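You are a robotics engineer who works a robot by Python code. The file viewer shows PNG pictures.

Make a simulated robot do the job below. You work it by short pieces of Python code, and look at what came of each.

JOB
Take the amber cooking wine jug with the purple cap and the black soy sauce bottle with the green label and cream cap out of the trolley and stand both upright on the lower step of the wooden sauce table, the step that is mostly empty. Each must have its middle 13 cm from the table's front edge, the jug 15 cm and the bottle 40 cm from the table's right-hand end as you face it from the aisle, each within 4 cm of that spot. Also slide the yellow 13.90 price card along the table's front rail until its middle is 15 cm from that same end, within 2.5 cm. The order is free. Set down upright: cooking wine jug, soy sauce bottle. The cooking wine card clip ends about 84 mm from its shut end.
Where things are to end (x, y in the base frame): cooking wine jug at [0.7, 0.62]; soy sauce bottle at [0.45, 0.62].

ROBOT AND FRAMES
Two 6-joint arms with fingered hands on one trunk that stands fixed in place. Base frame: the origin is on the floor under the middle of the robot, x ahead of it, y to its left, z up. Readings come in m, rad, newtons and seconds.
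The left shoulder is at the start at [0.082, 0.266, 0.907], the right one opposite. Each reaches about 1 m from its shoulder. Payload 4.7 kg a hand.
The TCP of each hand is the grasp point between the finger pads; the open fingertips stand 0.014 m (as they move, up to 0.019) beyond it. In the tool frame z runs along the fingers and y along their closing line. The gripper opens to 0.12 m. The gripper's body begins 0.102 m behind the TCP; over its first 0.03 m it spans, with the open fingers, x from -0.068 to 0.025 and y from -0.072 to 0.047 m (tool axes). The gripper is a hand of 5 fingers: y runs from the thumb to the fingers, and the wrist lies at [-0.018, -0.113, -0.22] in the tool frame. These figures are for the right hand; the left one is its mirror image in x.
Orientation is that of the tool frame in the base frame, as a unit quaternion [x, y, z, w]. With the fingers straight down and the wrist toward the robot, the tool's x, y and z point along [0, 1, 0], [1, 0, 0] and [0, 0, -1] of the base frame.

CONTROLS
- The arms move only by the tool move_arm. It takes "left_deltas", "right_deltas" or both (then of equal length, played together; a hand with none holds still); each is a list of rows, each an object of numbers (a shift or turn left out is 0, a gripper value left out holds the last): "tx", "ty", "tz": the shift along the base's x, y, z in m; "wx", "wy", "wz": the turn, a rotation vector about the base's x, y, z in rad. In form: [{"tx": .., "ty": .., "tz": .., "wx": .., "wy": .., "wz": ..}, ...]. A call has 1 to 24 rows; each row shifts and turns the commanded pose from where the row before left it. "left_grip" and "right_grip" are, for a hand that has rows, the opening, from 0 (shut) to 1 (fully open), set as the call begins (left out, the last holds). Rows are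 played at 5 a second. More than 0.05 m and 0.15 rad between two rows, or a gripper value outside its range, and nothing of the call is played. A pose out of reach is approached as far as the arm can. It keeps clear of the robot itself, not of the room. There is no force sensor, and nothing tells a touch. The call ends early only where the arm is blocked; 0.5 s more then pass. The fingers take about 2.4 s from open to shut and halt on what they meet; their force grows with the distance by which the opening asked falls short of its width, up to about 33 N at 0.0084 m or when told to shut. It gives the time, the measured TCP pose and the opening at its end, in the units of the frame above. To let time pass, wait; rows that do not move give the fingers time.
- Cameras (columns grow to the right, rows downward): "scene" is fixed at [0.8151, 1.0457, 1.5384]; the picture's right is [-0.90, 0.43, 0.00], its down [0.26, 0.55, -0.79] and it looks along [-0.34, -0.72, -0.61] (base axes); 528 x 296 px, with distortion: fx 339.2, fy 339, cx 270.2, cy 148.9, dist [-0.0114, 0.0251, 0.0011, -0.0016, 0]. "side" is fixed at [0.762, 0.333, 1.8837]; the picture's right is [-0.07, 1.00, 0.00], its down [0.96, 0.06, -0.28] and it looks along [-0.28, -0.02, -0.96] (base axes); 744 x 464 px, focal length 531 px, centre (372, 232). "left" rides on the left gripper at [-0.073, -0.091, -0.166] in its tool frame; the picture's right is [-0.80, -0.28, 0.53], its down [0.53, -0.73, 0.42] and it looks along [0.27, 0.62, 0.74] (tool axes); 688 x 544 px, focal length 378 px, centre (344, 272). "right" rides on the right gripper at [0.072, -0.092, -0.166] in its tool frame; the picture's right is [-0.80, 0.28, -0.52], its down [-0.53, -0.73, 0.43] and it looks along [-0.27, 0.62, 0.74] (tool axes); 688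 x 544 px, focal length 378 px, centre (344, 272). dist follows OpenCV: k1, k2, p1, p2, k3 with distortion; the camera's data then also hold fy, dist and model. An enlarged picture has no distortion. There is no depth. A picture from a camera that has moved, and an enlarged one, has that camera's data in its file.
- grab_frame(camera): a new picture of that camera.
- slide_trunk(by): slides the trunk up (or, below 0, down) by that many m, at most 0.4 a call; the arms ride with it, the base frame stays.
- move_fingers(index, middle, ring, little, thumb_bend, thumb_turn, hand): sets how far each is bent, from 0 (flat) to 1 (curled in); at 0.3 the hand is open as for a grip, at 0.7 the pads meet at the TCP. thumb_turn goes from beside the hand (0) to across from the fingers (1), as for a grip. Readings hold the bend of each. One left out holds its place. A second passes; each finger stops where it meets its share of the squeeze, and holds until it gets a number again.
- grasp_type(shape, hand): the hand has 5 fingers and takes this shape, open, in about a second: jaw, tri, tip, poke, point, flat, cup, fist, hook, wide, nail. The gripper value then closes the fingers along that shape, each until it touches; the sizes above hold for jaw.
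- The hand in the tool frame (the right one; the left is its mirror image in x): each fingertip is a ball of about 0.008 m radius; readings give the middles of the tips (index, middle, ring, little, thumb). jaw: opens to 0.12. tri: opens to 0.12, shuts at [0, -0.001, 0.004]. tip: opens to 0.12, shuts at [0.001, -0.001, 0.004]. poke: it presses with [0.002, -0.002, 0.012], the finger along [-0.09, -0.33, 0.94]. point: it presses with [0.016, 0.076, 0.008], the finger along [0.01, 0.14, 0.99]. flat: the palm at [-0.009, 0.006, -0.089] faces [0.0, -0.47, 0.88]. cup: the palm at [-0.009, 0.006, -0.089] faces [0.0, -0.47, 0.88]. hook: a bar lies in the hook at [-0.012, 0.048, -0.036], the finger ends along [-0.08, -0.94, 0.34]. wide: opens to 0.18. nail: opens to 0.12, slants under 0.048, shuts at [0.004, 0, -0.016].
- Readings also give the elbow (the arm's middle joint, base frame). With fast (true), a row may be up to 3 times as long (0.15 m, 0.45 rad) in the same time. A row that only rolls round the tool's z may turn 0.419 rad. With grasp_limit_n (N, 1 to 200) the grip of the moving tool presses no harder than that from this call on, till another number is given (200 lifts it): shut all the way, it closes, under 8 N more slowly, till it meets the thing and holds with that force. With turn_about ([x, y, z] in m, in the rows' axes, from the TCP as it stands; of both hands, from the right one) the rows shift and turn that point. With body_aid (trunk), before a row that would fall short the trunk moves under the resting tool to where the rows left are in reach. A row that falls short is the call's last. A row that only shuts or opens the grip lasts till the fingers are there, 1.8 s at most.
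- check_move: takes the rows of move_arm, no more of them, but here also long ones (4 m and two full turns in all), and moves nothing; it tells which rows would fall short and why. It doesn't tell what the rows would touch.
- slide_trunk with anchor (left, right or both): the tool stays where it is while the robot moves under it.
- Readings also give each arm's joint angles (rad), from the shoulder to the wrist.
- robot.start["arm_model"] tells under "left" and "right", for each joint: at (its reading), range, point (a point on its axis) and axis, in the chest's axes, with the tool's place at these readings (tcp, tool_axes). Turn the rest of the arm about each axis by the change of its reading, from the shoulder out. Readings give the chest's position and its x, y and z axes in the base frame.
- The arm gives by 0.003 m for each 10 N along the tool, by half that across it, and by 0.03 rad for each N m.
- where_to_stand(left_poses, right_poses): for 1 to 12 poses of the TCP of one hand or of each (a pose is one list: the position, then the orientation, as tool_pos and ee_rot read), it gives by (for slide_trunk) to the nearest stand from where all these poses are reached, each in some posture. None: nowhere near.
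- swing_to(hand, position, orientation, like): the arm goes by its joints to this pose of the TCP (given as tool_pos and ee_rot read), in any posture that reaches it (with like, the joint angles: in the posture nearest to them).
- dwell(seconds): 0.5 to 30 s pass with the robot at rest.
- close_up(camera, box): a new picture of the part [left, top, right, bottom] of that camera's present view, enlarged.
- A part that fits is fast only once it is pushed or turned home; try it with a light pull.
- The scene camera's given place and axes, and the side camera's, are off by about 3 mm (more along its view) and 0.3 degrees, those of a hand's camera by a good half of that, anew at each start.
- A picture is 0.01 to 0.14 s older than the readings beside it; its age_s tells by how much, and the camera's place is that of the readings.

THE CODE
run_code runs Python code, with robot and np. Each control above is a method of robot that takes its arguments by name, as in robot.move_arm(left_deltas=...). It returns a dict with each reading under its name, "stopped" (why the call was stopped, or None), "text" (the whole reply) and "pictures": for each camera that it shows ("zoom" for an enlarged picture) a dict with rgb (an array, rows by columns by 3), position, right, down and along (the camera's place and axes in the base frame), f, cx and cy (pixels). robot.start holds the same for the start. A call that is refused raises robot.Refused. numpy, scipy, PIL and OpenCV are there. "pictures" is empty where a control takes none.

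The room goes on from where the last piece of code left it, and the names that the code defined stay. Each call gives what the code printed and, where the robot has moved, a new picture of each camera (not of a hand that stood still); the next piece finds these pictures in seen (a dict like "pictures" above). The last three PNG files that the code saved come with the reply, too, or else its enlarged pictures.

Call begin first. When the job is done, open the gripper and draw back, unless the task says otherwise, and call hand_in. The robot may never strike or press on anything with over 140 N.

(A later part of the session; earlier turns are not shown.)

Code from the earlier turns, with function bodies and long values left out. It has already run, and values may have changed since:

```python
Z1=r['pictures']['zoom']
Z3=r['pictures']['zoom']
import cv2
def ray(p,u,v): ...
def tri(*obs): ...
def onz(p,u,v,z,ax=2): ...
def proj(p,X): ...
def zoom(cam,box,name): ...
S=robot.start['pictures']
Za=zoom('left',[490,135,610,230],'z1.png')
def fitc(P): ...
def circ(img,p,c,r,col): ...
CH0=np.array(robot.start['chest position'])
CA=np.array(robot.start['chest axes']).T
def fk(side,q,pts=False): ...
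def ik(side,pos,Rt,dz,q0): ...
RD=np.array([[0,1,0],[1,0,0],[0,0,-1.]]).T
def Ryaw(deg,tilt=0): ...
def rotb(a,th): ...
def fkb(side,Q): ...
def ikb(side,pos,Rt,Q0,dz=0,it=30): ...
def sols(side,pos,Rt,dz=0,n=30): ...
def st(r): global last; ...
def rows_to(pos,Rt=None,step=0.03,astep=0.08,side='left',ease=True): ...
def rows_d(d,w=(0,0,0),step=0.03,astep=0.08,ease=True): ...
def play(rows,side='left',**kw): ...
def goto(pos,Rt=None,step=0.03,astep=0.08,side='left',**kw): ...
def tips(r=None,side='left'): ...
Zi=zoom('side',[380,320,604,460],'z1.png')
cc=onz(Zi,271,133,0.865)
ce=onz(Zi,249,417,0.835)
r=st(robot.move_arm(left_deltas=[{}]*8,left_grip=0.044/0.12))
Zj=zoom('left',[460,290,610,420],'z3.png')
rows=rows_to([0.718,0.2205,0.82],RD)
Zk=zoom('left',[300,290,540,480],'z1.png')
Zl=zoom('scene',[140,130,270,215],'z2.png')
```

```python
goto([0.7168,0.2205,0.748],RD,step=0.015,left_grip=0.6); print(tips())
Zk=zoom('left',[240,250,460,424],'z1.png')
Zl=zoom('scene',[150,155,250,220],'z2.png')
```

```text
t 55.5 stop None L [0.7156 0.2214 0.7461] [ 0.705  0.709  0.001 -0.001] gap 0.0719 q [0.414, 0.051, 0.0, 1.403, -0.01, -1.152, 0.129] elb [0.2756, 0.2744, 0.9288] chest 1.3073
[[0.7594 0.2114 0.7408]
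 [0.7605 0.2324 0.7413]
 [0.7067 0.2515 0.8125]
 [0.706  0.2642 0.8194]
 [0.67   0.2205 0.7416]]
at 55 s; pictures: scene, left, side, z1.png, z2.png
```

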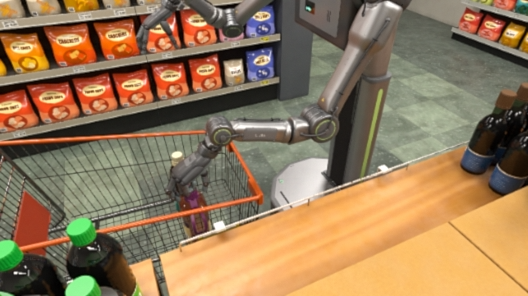

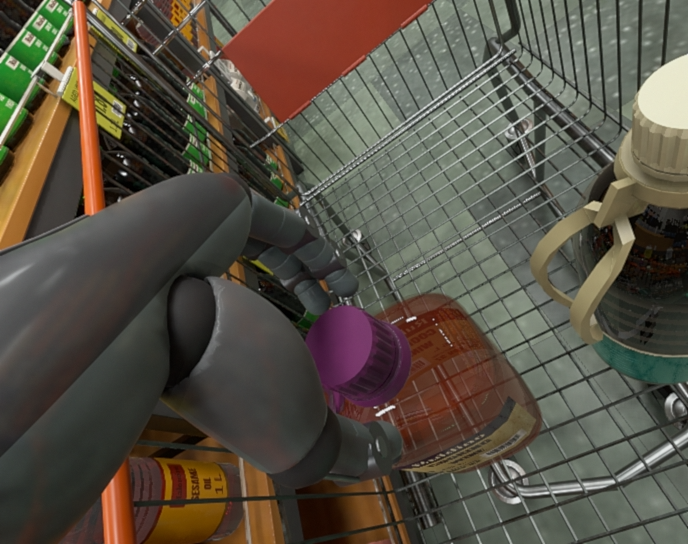

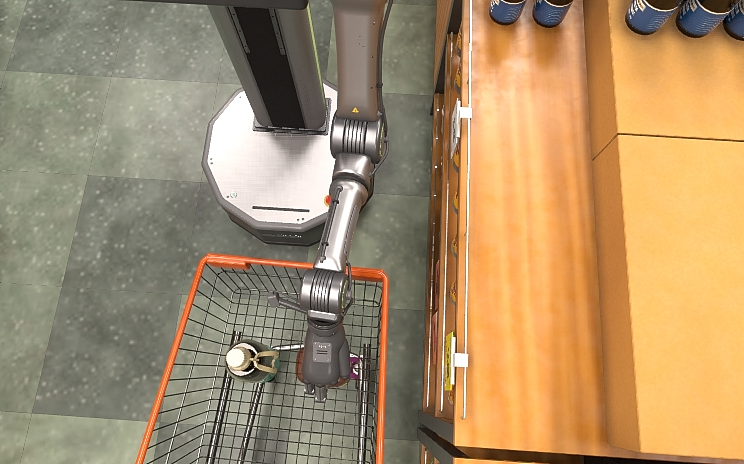

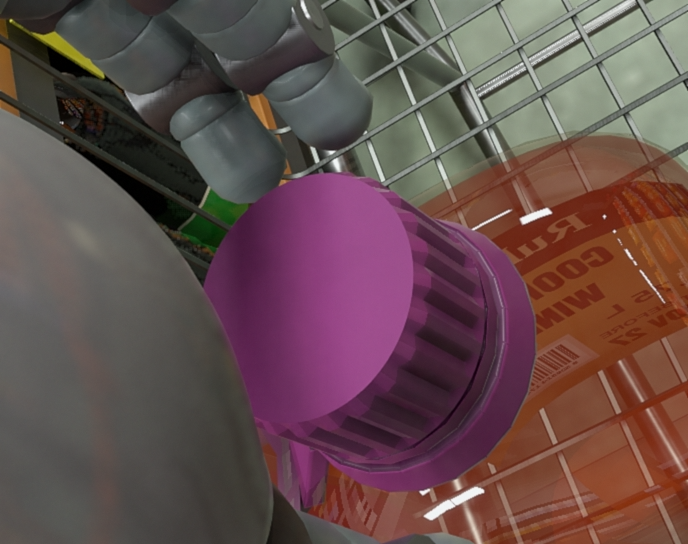

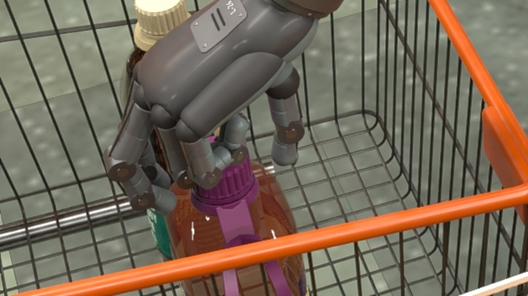

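```python
def capfit(Z,pts,z): return fitc([onz(Z,*uv,z) for uv in pts])
print(capfit(Zk,[(205,285),(325,173),(413,265),(290,423),(250,205),(385,192),(385,360),(340,405)],0.759))
play(rows_d([0.0012,-0.0005,0.0015]))
play([{}]*6,left_grip=0.0); print(tips(),last['left_bend'])
Zk=zoom('left',[240,250,460,424],'z1.png')
g0=last
play(rows_d([0,0,0.025],step=0.005)); print(tips(),last['left_bend'])
Zk2=zoom('left',[240,250,460,424],'z2.png')
Zl=zoom('scene',[150,155,250,220],'z3.png')
```

```text
(array([0.7171, 0.2224]), np.float64(0.020558421436172453))
t 56.0 stop None L [0.7154 0.2208 0.748 ] [ 0.705  0.709  0.002 -0.001] gap 0.0719 q [0.415, 0.051, 0.0, 1.403, -0.012, -1.154, 0.131] elb [0.2767, 0.2736, 0.9266] chest 1.3073
t 59.2 stop None L [0.7155 0.2206 0.7485] [ 0.705  0.709  0.002 -0.002] gap 0.0307 q [0.415, 0.051, 0.0, 1.403, -0.01, -1.154, 0.129] elb [0.2767, 0.2736, 0.9266] chest 1.3073
[[0.7402 0.2107 0.7435]
 [0.7409 0.2317 0.7436]
 [0.7097 0.2504 0.8265]
 [0.7095 0.264  0.8329]
 [0.6885 0.2203 0.7451]] [0.59, 0.59, 1.0, 1.0, 0.58, 1.0]
t 61.6 stop None L [0.7168 0.2204 0.7734] [ 0.704  0.71   0.    -0.002] gap 0.0287 q [0.426, 0.054, 0.0, 1.471, -0.009, -1.232, 0.133] elb [0.281, 0.274, 0.9309] chest 1.3056
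[[0.7415 0.2105 0.7684]
 [0.7422 0.2315 0.7684]
 [0.7112 0.2504 0.8513]
 [0.7109 0.264  0.8577]
 [0.69   0.219  0.7705]] [0.58, 0.59, 1.0, 1.0, 0.58, 1.0]
at 62 s; pictures: scene, left, side, z1.png, z2.png, z3.png
```

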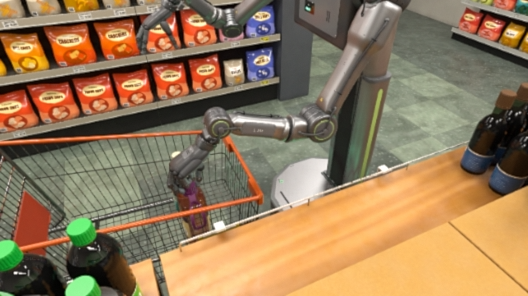

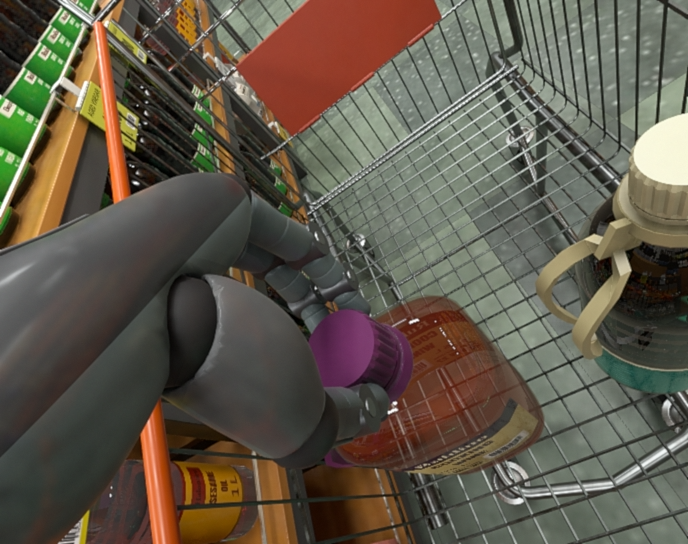

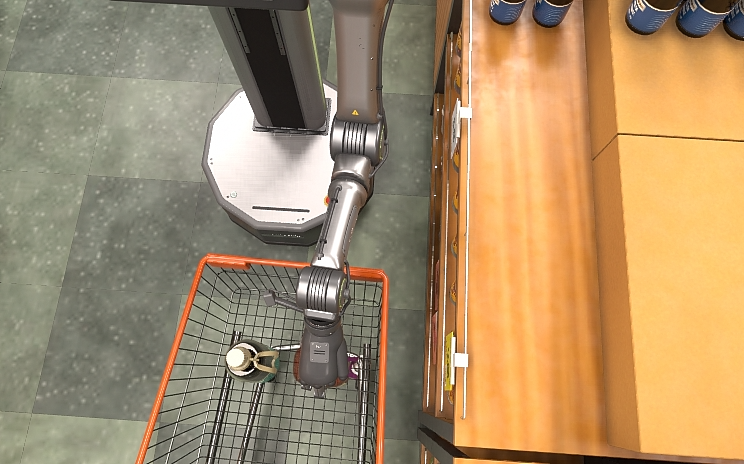

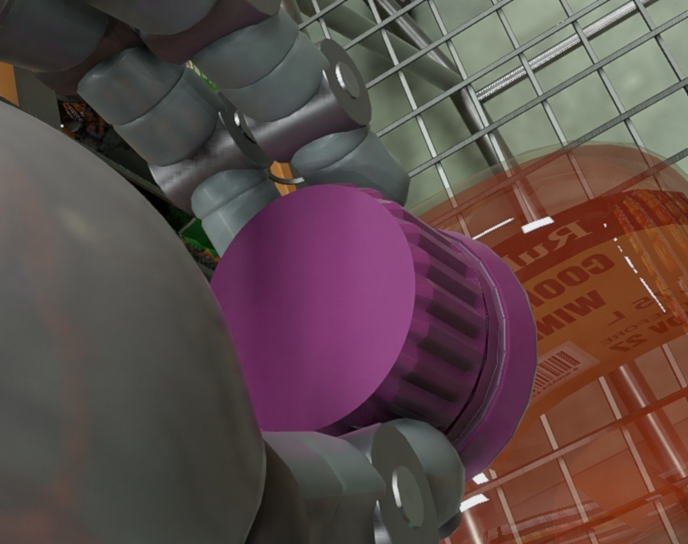

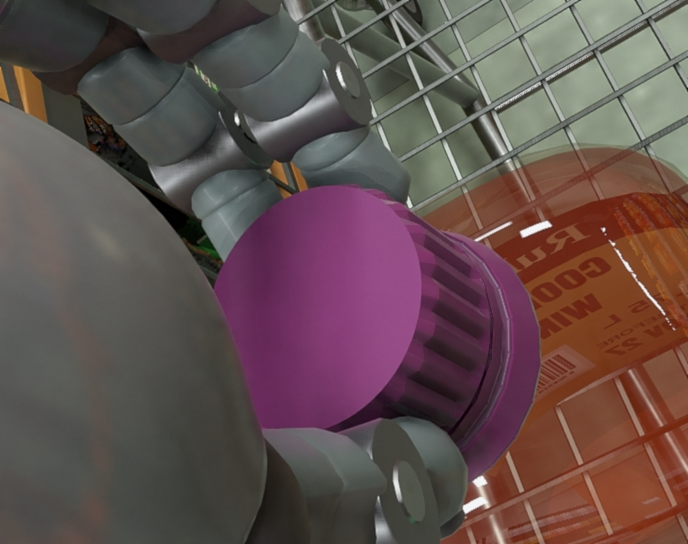

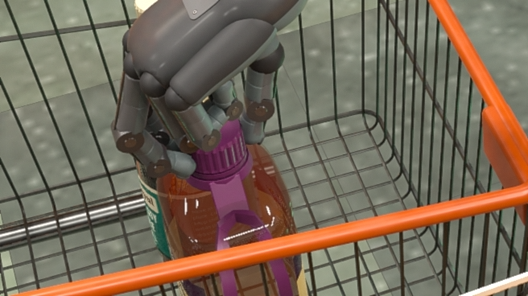

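```python
st(robot.dwell(seconds=4)); print(tips())
Zk3=zoom('left',[240,250,460,424],'z2.png')
def purple(Z):
    h=cv2.cvtColor(cv2.GaussianBlur(Z['rgb'],(5,5),0),cv2.COLOR_RGB2HSV)
    m=(h[...,0]>140)&(h[...,0]<165)&(h[...,1]>80)
    m[435:]=0
    ys,xs=np.nonzero(m);return len(xs),xs.mean().round(1),ys.mean().round(1),np.percentile(ys,0.2),np.percentile(xs,99.8)
for Z in (Zk,Zk2,Zk3): print(purple(Z))
```

```text
t 66.2 stop None L [0.7171 0.2199 0.7734] [ 0.704  0.71   0.001 -0.001] gap 0.0287 q [0.428, 0.052, 0.0, 1.47, -0.01, -1.232, 0.133] elb [0.281, 0.274, 0.9309] chest 1.3056
[[0.7418 0.21   0.7685]
 [0.7425 0.231  0.7684]
 [0.7112 0.2499 0.8513]
 [0.7109 0.2635 0.8577]
 [0.6903 0.2185 0.7704]]
(58388, np.float64(365.6), np.float64(315.0), np.float64(186.0), np.float64(532.0))
(57579, np.float64(368.3), np.float64(314.7), np.float64(187.0), np.float64(535.0))
(58286, np.float64(369.7), np.float64(314.9), np.float64(187.0), np.float64(536.0))
at 66 s; pictures: scene, side, z2.png
```

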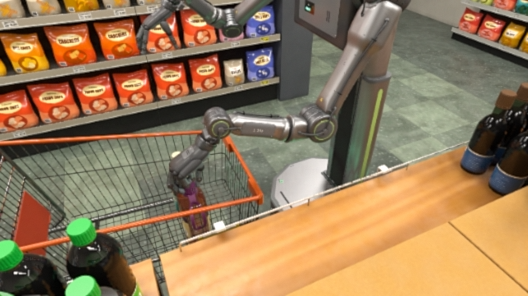

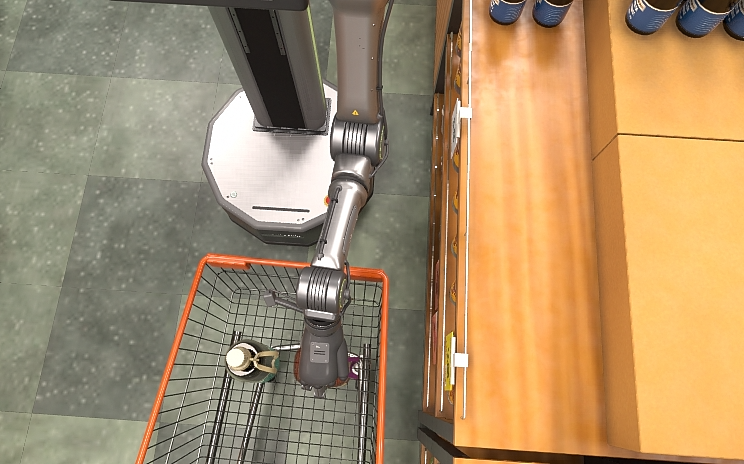

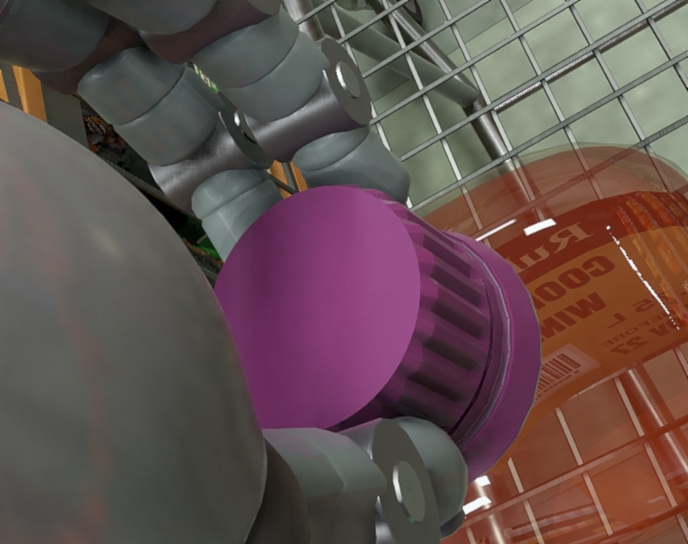

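```python
rows=rows_d([0,0,0.24],step=0.016)
print(len(rows),robot.check_move(left_deltas=rows)['text'])
play(rows)
Zk3=zoom('left',[240,250,460,424],'z2.png');print(purple(Zk3))
print(last['trunk travel left (down, up)'])
st(robot.slide_trunk(by=0.15))
Zk3=zoom('left',[240,250,460,424],'z2.png');print(purple(Zk3))
Zl=zoom('scene',[90,40,250,190],'z3.png')
```

```text
23 every row is in reach
left fingertips at the last pose, as now bent (base frame): [[0.742, 0.21, 1.008], [0.742, 0.232, 1.008], [0.712, 0.25, 1.091], [0.711, 0.264, 1.097], [0.69, 0.219, 1.01]]
t 71.9 stop None L [0.7178 0.2216 1.0125] [ 0.704  0.71   0.001 -0.001] gap 0.0287 q [0.689, 0.173, 0.0, 1.822, 0.106, -1.838, 0.218] elb [0.3796, 0.3051, 1.0032] chest 1.3056
(61719, np.float64(376.4), np.float64(318.3), np.float64(188.0), np.float64(537.0))
[-0.78, 0.16]
t 74.5 stop None L [0.7186 0.2215 1.1628] [ 0.704  0.71   0.    -0.002] gap 0.0287 q [0.693, 0.175, 0.0, 1.826, 0.11, -1.845, 0.22] elb [0.3805, 0.3047, 1.1531] chest 1.4522
(61244, np.float64(375.7), np.float64(317.6), np.float64(189.0), np.float64(537.0))
at 75 s; pictures: scene, right, left, side, z2.png, z3.png
```

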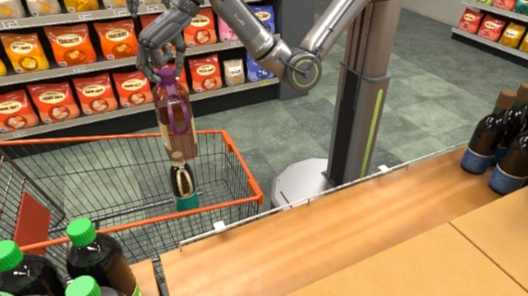

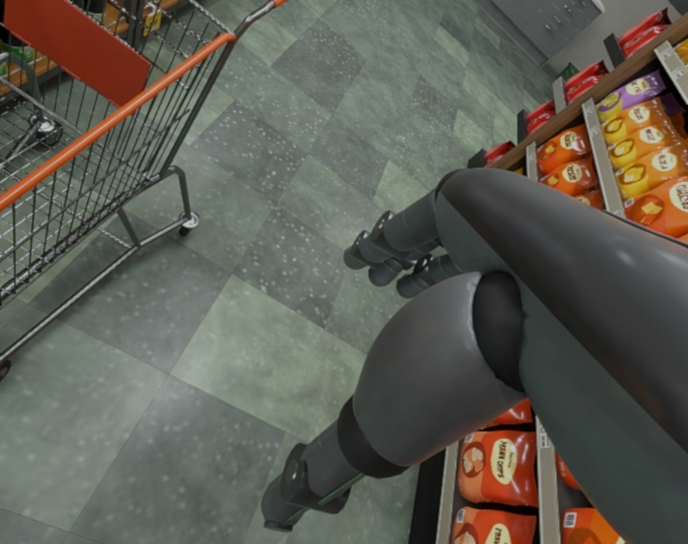

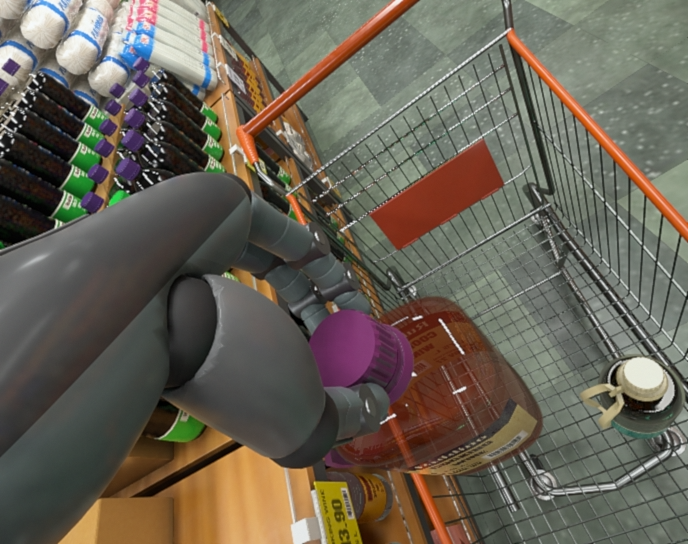

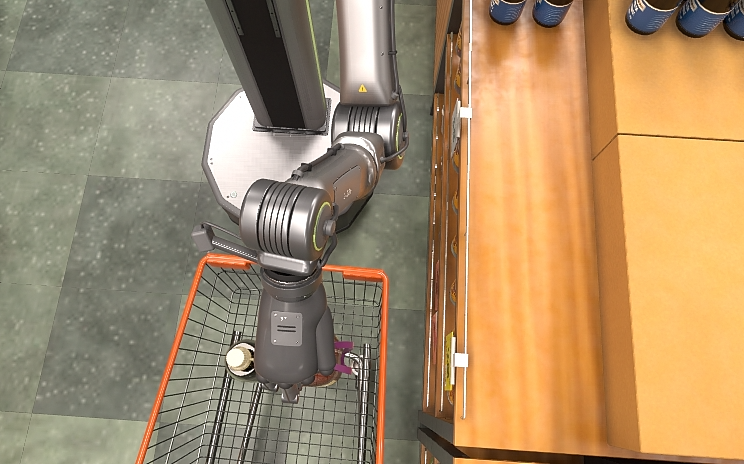

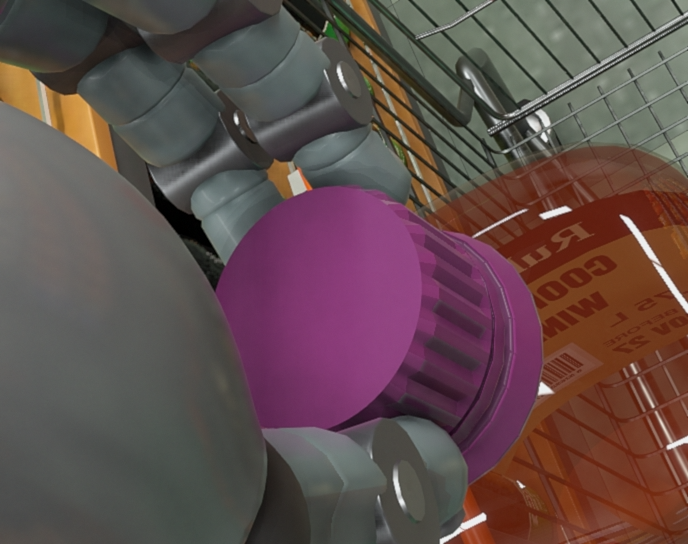

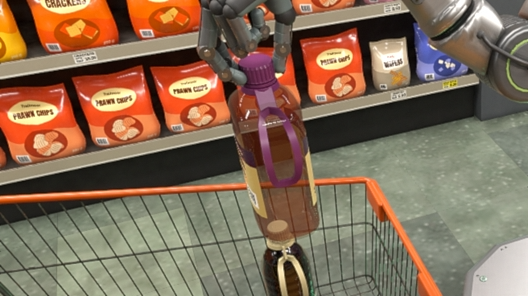

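```python
for y in (0.265,0.275,0.285): print(onz(Zl,295,238,y,ax=1))
print('cap top',onz(Zl,256,62,0.2215,ax=1))
rows=rows_to([0.70,0.62,1.163],None,step=0.02)
print(len(rows),robot.check_move(left_deltas=rows_to([0.70,0.62,1.163],None,step=0.04))['text'])
# neighbouring bottles on the next table
for uv in [(326,252),(305,200)]: print(onz(S['left'],*uv,0.85))
```

```text
[0.7123 0.265  0.9183]
[0.7136 0.275  0.9263]
[0.7149 0.285  0.9342]
cap top [0.7118 0.2215 1.1748]
30 every row is in reach
left fingertips at the last pose, as now bent (base frame): [[0.725, 0.609, 1.159], [0.725, 0.631, 1.159], [0.694, 0.65, 1.242], [0.693, 0.664, 1.248], [0.673, 0.619, 1.161]]
[0.7338 0.5819 0.85  ]
[0.8807 0.5867 0.85  ]
at 75 s; pictures: scene, side
```

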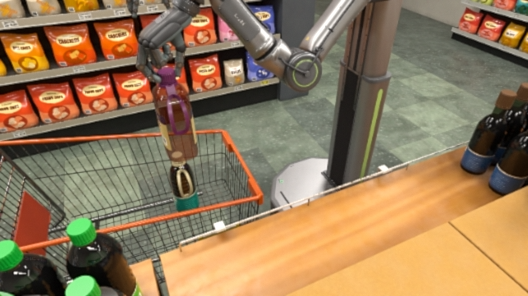

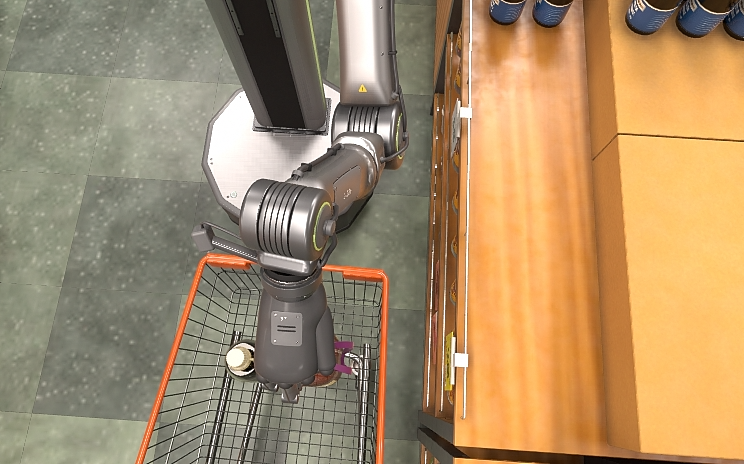

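```python
rows=rows_to([0.70,0.62,1.163],None,step=0.0255); print(len(rows))
play(rows)
Zk3=zoom('left',[240,250,460,424],'z2.png');print(purple(Zk3))
Zl=zoom('scene',[140,120,400,296],'z3.png')
```

```text
24
t 81.1 stop None L [0.7007 0.6191 1.1641] [ 0.704  0.71   0.    -0.001] gap 0.029 q [0.517, 0.997, 0.0, 1.398, 0.958, -1.319, 0.009] elb [0.2721, 0.6055, 1.2796] chest 1.4522
(60127, np.float64(375.7), np.float64(316.6), np.float64(188.0), np.float64(539.0))
at 81 s; pictures: scene, left, side, z2.png, z3.png
```

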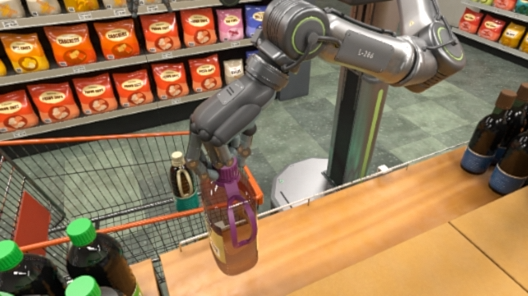

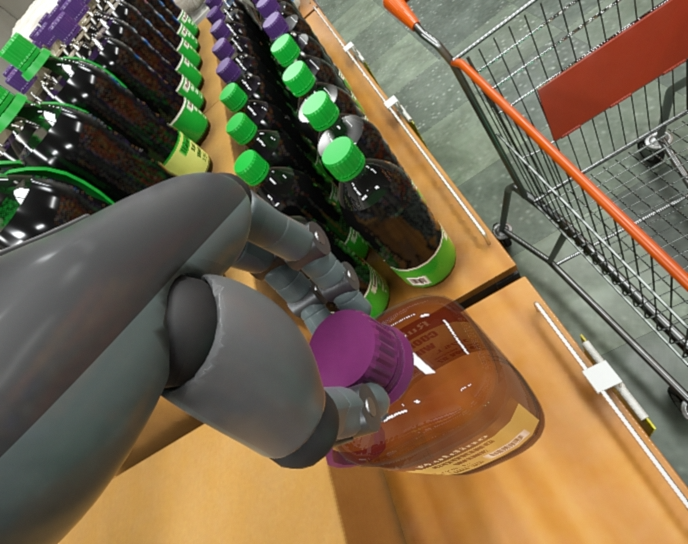

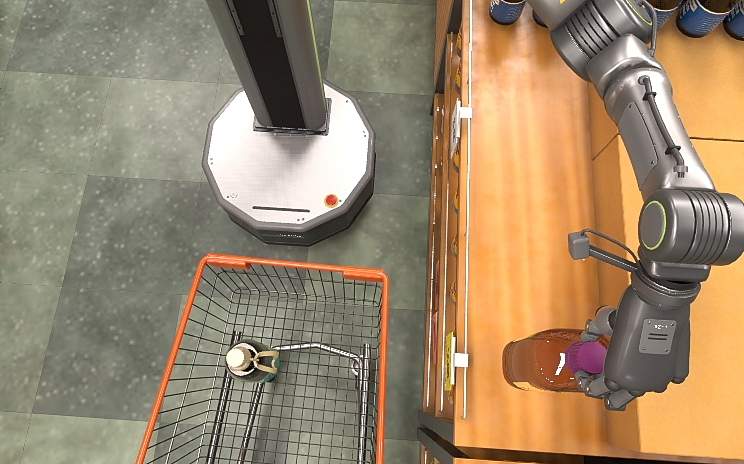

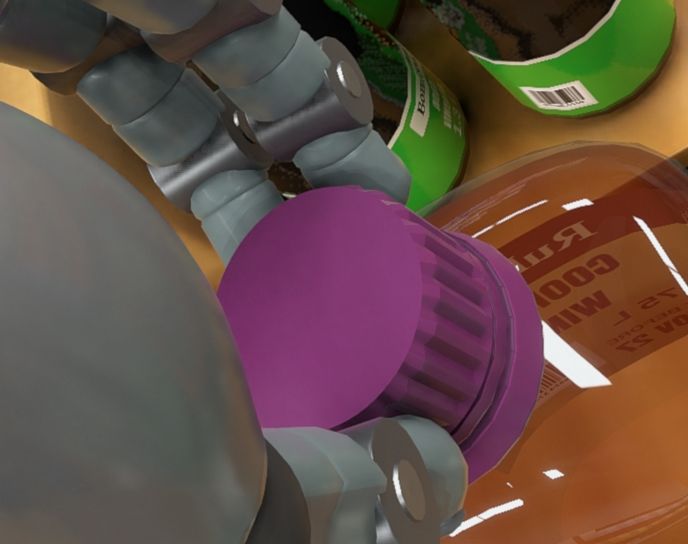

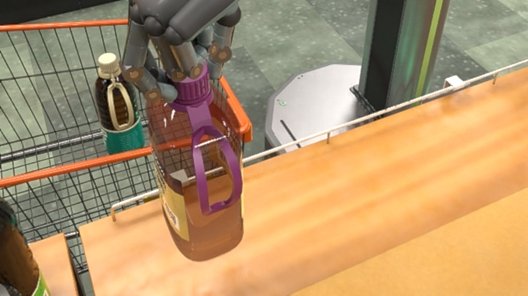

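```python
Zs=zoom('side',[480,310,630,404],'z1.png')
Zl=zoom('scene',[185,215,305,283],'z2.png')
```

```text
at 81 s; pictures: z1.png, z2.png
```

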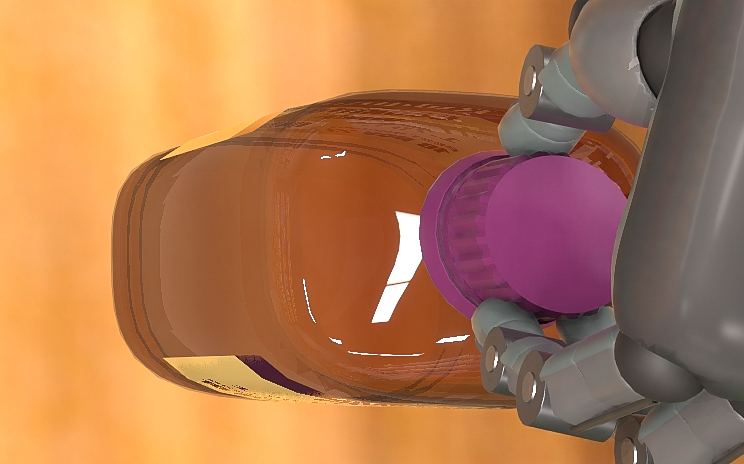

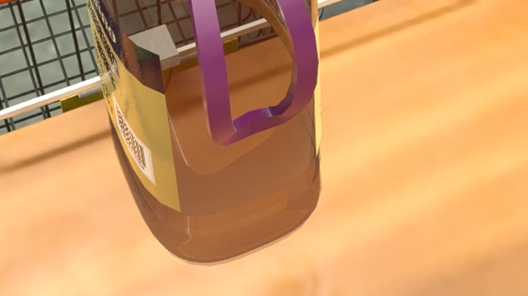

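```python
for z in (0.915,0.925,0.935):
    a=onz(Zs,112,260,z);b=onz(Zl,258,250,z);print(z,a,b,(a[1]+b[1])/2,(b[1]-a[1])/2)
print('cap',onz(Zs,561,233,1.174))
play(rows_d([0,0,-0.070],step=0.012))
def capshift(A,Bz,box=(400,200,545,410)):
    l,t,r_,b=box
    a=cv2.cvtColor(A['rgb'],cv2.COLOR_RGB2GRAY).astype(np.float32);c=cv2.cvtColor(Bz['rgb'],cv2.COLOR_RGB2GRAY).astype(np.float32)
    m=cv2.matchTemplate(c[t-30:b+30,l-30:r_+30],a[t:b,l:r_],cv2.TM_CCOEFF_NORMED);y,x=np.unravel_index(m.argmax(),m.shape);return x-30,y-30,round(float(m.max()),2)
A0=zoom('left',[240,250,460,424],'z2.png')
for i in range(3):
    play(rows_d([0,0,-0.004],step=0.002,ease=False))
    A1=zoom('left',[240,250,460,424],'z2.png');print(capshift(A0,A1),purple(A1))
Zl=zoom('scene',[185,215,305,296],'z3.png')
```

```text
0.915 [0.7016 0.5606 0.915 ] [0.6948 0.6658 0.915 ] 0.6131759476350307 0.052617617313328535
0.925 [0.7022 0.5582 0.925 ] [0.6967 0.6719 0.925 ] 0.6150484443380758 0.05683922447700851
0.935 [0.7028 0.5559 0.935 ] [0.6986 0.678  0.935 ] 0.6169209410411209 0.06106083164068854
cap [0.7029 0.618  1.174 ]
t 83.4 stop None L [0.6998 0.621  1.0942] [ 0.704  0.71   0.    -0.001] gap 0.029 q [0.457, 0.923, 0.0, 1.337, 0.911, -1.215, -0.049] elb [0.2629, 0.5894, 1.2437] chest 1.4522
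t 84.5 stop None L [0.699  0.6212 1.0906] [ 0.704  0.71   0.    -0.001] gap 0.029 q [0.457, 0.918, 0.0, 1.33, 0.909, -1.208, -0.056] elb [0.2631, 0.5924, 1.2463] chest 1.4522
(np.int64(-1), np.int64(1), 0.9) (52732, np.float64(364.0), np.float64(313.8), np.float64(188.0), np.float64(538.0))
t 85.3 stop None L [0.6995 0.6213 1.0858] [ 0.704  0.71   0.    -0.001] gap 0.029 q [0.454, 0.913, 0.0, 1.323, 0.906, -1.201, -0.061] elb [0.2615, 0.5882, 1.2387] chest 1.4522
(np.int64(0), np.int64(0), 0.91) (52540, np.float64(364.1), np.float64(314.0), np.float64(188.0), np.float64(538.0))
t 85.9 stop None L [0.7002 0.6195 1.0835] [0.705 0.709 0.    0.   ] gap 0.0287 q [0.454, 0.909, 0.0, 1.321, 0.904, -1.197, -0.063] elb [0.2615, 0.5882, 1.2387] chest 1.4523
(np.int64(-1), np.int64(0), 0.93) (52133, np.float64(362.6), np.float64(313.7), np.float64(188.0), np.float64(538.0))
at 86 s; pictures: scene, left, side, z2.png, z3.png
```

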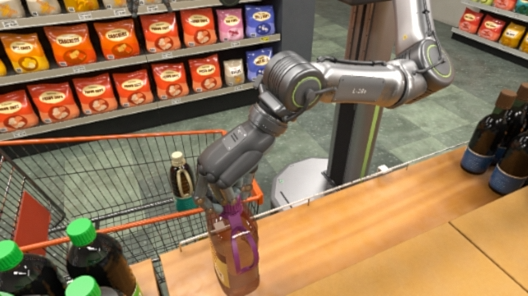

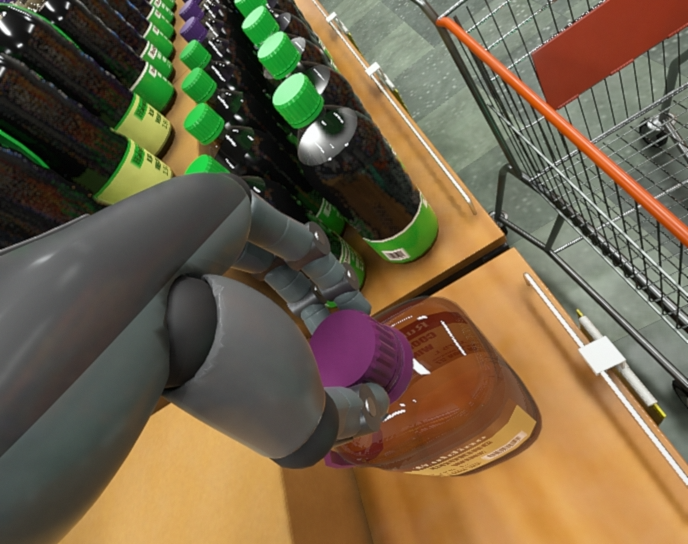

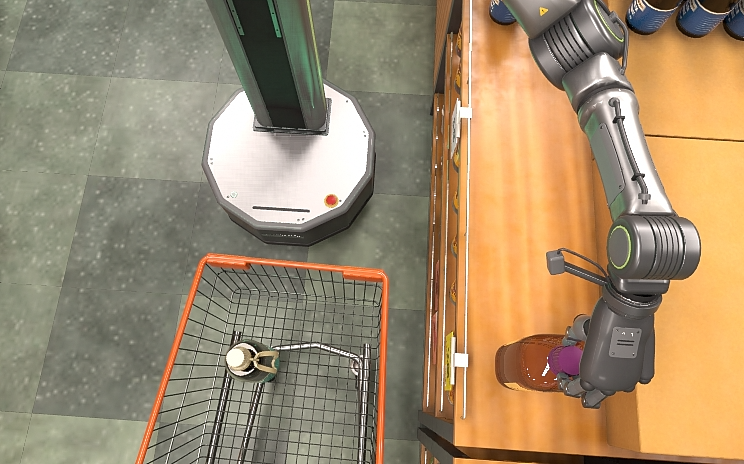

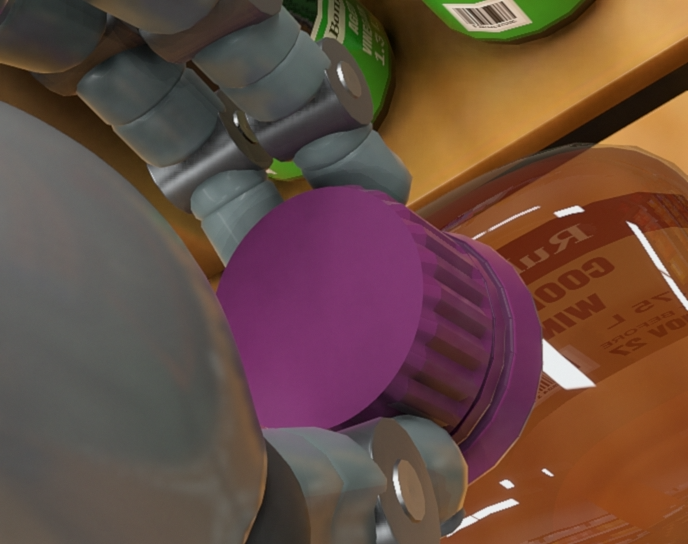

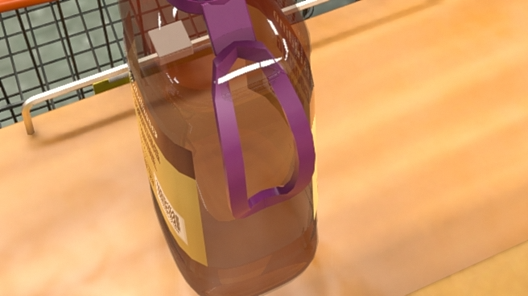

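```python
zc=1.082
for i in range(4):
    play(rows_d([0,0,-0.003],step=0.0015,ease=False)); zc-=0.003
    A1=zoom('left',[240,250,460,424],'z2.png');s=capshift(A0,A1);lag=last['left_tool_pos'][2]-zc
    print('cmd',round(zc,4),'lag',round(lag,4),s,tips()[[0,1,4],2])
    if lag>0.003 or abs(s[0])>=4: break
Zl=zoom('scene',[185,215,305,296],'z3.png')
```

```text
t 86.9 stop None L [0.7004 0.6192 1.083 ] [0.704 0.71  0.001 0.001] gap 0.0288 q [0.457, 0.906, 0.0, 1.312, 0.902, -1.194, -0.068] elb [0.2639, 0.5903, 1.2395] chest 1.4527
cmd 1.079 lag 0.004 (np.int64(-3), np.int64(0), 0.89) [1.0782 1.0781 1.0799]
at 87 s; pictures: scene, side, z2.png, z3.png
```

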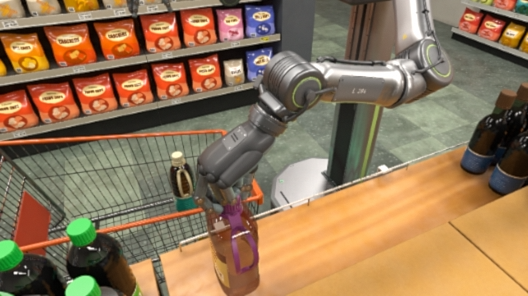

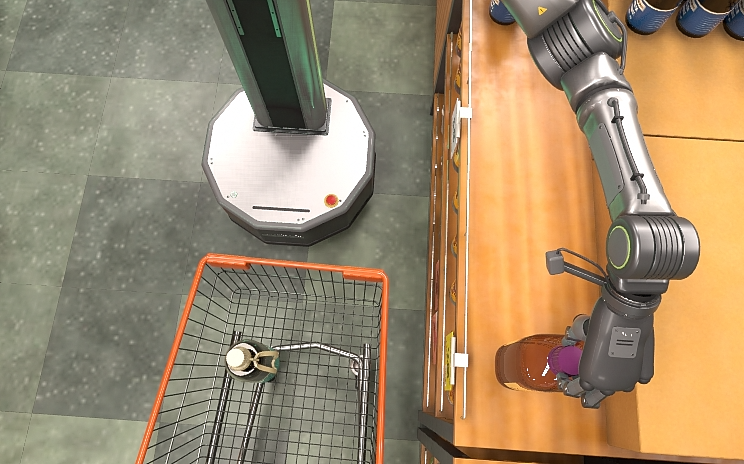

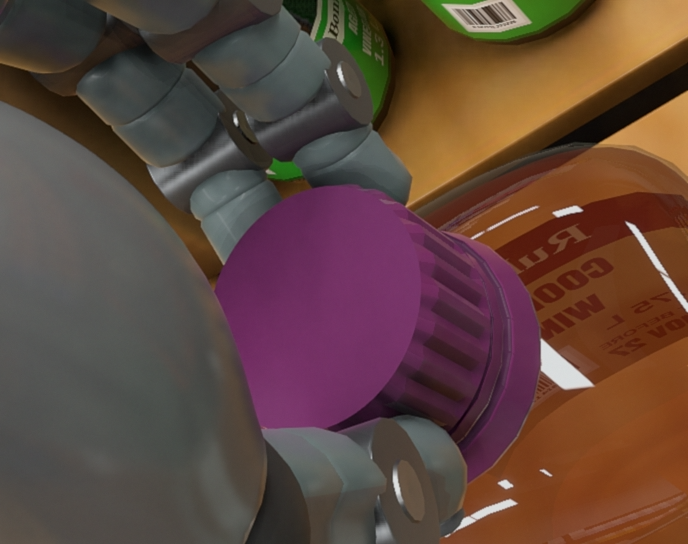

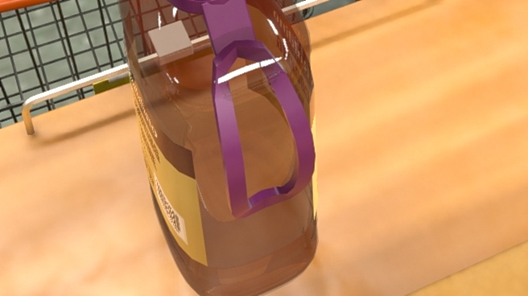

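```python
play([{}]*5,left_grip=0.62); print(tips())
play(rows_d([0,0,0.095],step=0.015))
Zk3=zoom('left',[240,250,560,500],'z2.png')
Zl=zoom('scene',[160,170,340,296],'z3.png')
```

```text
t 90.2 stop None L [0.7024 0.6195 1.0796] [0.704 0.71  0.001 0.   ] gap 0.0757 q [0.459, 0.899, 0.0, 1.297, 0.899, -1.187, -0.079] elb [0.2653, 0.5876, 1.2374] chest 1.4523
[[0.7484 0.61   1.0744]
 [0.7484 0.6303 1.075 ]
 [0.6943 0.6488 1.1459]
 [0.6916 0.6619 1.1538]
 [0.6552 0.6189 1.0759]]
t 92.6 stop None L [0.6986 0.6187 1.1744] [ 0.704  0.71   0.001 -0.001] gap 0.0757 q [0.529, 1.005, 0.0, 1.389, 0.967, -1.326, 0.005] elb [0.2726, 0.6064, 1.2843] chest 1.4523
at 93 s; pictures: scene, left, side, z2.png, z3.png
```

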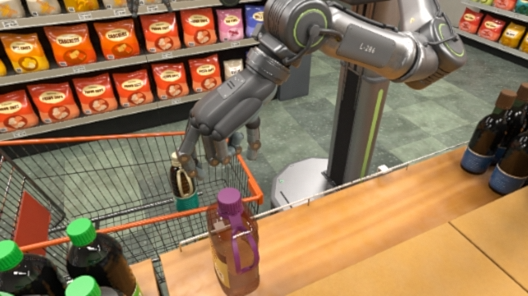

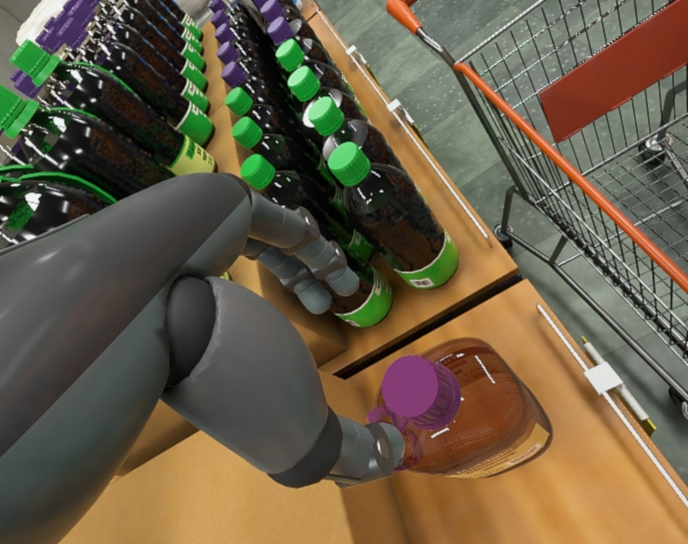

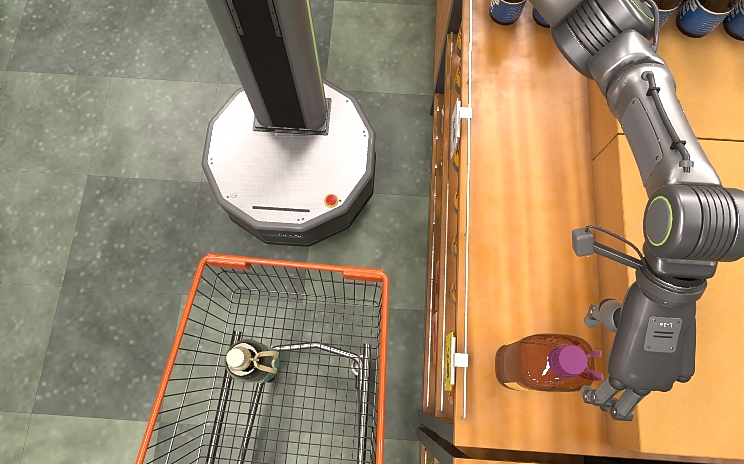

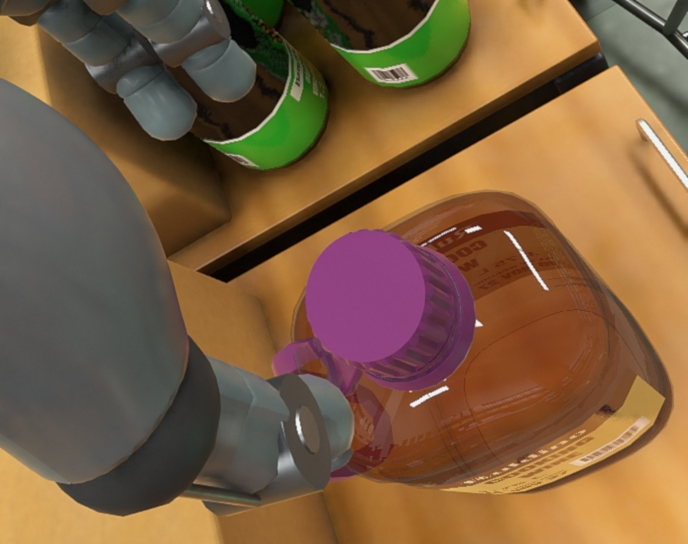

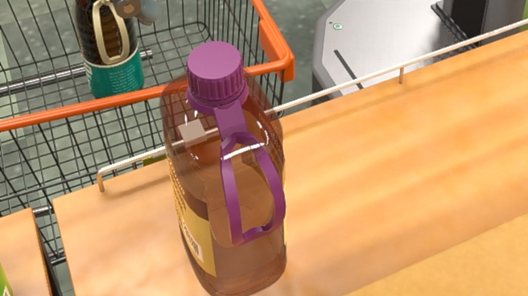

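```python
print('jug cap',tri((Zk3,365,296),(Zl,213,60),(seen['side'],572,358)))
def sim(way,yaw,dz,q0,n=8):
    Q=np.array([q0],float)
    for a,b in zip(way[:-1],way[1:]):
        for s in np.linspace(0,1,n+1)[1:]:
            p=np.array(a)*(1-s)+np.array(b)*s
            Qn,e,mg,P=ikb('left',p,Ryaw(yaw),Q,dz=dz,it=25)
            print(np.round(p,3),'e%.4f'%e[0],'mg%.2f'%mg[0],'dq%.2f'%np.abs(Qn-Q).max(),np.round(Qn[0],2),np.round(CA@P[0,2]+CH0+[0,0,dz],2))
            Q=Qn
for yaw in (-20,):
    sim([[0.718,0.05,1.17],[0.60,0.36,1.17],[0.47,0.60,1.17],[0.45,0.62,1.13],[0.45,0.62,1.10]],yaw,0.555,[0.7,-0.1,1.6,0.1,-1.7,-0.1],n=5)
```

```text
jug cap (array([0.6981, 0.6195, 1.0954]), array([0.0006, 0.0012, 0.0016]))
[0.694 0.112 1.17 ] e0.0000 mg0.17 dq0.20 [ 0.72 -0.01  1.8   0.15 -1.84 -0.04] [0.38 0.23 1.15]
[0.671 0.174 1.17 ] e0.0000 mg0.13 dq0.15 [ 0.65  0.14  1.92  0.3  -1.88 -0.  ] [0.37 0.29 1.14]
[0.647 0.236 1.17 ] e0.0000 mg0.13 dq0.18 [ 0.59  0.31  2.    0.48 -1.87  0.06] [0.35 0.37 1.14]
[0.624 0.298 1.17 ] e0.0000 mg0.20 dq0.19 [ 0.52  0.5   2.05  0.67 -1.8   0.13] [0.32 0.45 1.16]
[0.6  0.36 1.17] e0.0000 mg0.34 dq0.21 [ 0.43  0.71  2.06  0.85 -1.67  0.17] [0.27 0.53 1.18]
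[0.574 0.408 1.17 ] e0.0000 mg0.44 dq0.18 [ 0.33  0.9   2.07  0.99 -1.53  0.19] [0.22 0.59 1.22]
[0.548 0.456 1.17 ] e0.0000 mg0.45 dq0.19 [ 0.21  1.08  2.06  1.12 -1.34  0.18] [0.17 0.64 1.27]
[0.522 0.504 1.17 ] e0.0000 mg0.49 dq0.22 [ 0.07  1.28  2.03  1.26 -1.11  0.13] [0.12 0.68 1.34]
[0.496 0.552 1.17 ] e0.0000 mg0.54 dq0.26 [-0.12  1.48  1.97  1.43 -0.86  0.02] [0.08 0.69 1.42]
[0.47 0.6  1.17] e0.0000 mg0.62 dq0.31 [-0.37  1.7   1.89  1.74 -0.55 -0.22] [0.07 0.69 1.51]
[0.466 0.604 1.162] e0.0000 mg0.63 dq0.02 [-0.38  1.69  1.88  1.74 -0.55 -0.24] [0.06 0.69 1.5 ]
[0.462 0.608 1.154] e0.0000 mg0.64 dq0.02 [-0.39  1.68  1.87  1.74 -0.54 -0.26] [0.06 0.69 1.5 ]
[0.458 0.612 1.146] e0.0000 mg0.65 dq0.02 [-0.4   1.66  1.87  1.74 -0.54 -0.28] [0.06 0.69 1.49]
[0.454 0.616 1.138] e0.0000 mg0.66 dq0.02 [-0.41  1.64  1.86  1.74 -0.54 -0.3 ] [0.05 0.69 1.49]
[0.45 0.62 1.13] e0.0000 mg0.67 dq0.02 [-0.41  1.62  1.85  1.74 -0.54 -0.32] [0.05 0.69 1.48]
[0.45  0.62  1.124] e0.0000 mg0.67 dq0.03 [-0.4   1.59  1.84  1.71 -0.57 -0.32] [0.05 0.69 1.47]
[0.45  0.62  1.118] e0.0000 mg0.67 dq0.03 [-0.38  1.56  1.84  1.68 -0.59 -0.31] [0.04 0.69 1.45]
[0.45  0.62  1.112] e0.0000 mg0.68 dq0.03 [-0.37  1.54  1.83  1.66 -0.61 -0.31] [0.04 0.69 1.44]
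[0.45  0.62  1.106] e0.0000 mg0.68 dq0.03 [-0.36  1.51  1.83  1.63 -0.62 -0.31] [0.04 0.69 1.43]
[0.45 0.62 1.1 ] e0.0000 mg0.69 dq0.02 [-0.35  1.49  1.82  1.61 -0.64 -0.31] [0.04 0.69 1.42]
at 93 s; pictures: none, as the robot has not moved
```

```python
goto([0.70,0.35,1.16],Ryaw(-10),step=0.04)
rows=rows_to([0.718,0.05,1.02],Ryaw(-20),step=0.04)
print(robot.check_move(left_deltas=rows)['text'])
play(rows)
Zn=zoom('left',[300,290,540,480],'z1.png')
st(robot.slide_trunk(by=-0.15))
goto([0.718,0.05,0.835],Ryaw(-20),step=0.02)
Zo=zoom('left',[300,290,540,480],'z2.png')
Zl=zoom('scene',[120,110,250,215],'z3.png')
```

```text
t 95.8 stop None L [0.702  0.35   1.1596] [0.768 0.64  0.001 0.   ] gap 0.0757 q [0.597, 0.55, 0.0, 1.799, 0.599, -1.679, 0.145] elb [0.3449, 0.4628, 1.1804] chest 1.4533
every row is in reach
left fingertips at the last pose, as now bent (base frame): [[0.757, 0.026, 1.015], [0.764, 0.046, 1.015], [0.72, 0.082, 1.086], [0.722, 0.095, 1.094], [0.673, 0.067, 1.016]]
t 99.4 stop None L [0.7169 0.0518 1.0202] [ 0.816  0.578 -0.003  0.001] gap 0.0757 q [0.578, -0.166, 0.0, 1.532, -0.017, -1.436, -0.126] elb [0.3153, 0.1735, 1.112] chest 1.4527
t 101.7 stop None L [0.7188 0.0534 0.8704] [ 0.816  0.578 -0.003  0.002] gap 0.0757 q [0.578, -0.164, 0.0, 1.529, -0.014, -1.431, -0.126] elb [0.3196, 0.1726, 0.9665] chest 1.3051
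t 102.7 stop None L [0.7163 0.0495 0.8355] [ 0.82   0.572  0.002 -0.001] gap 0.0757 q [0.545, -0.178, 0.0, 1.466, -0.028, -1.34, -0.152] elb [0.3066, 0.1708, 0.9569] chest 1.3051
at 103 s; pictures: scene, right, left, side, z1.png, z2.png, z3.png
```

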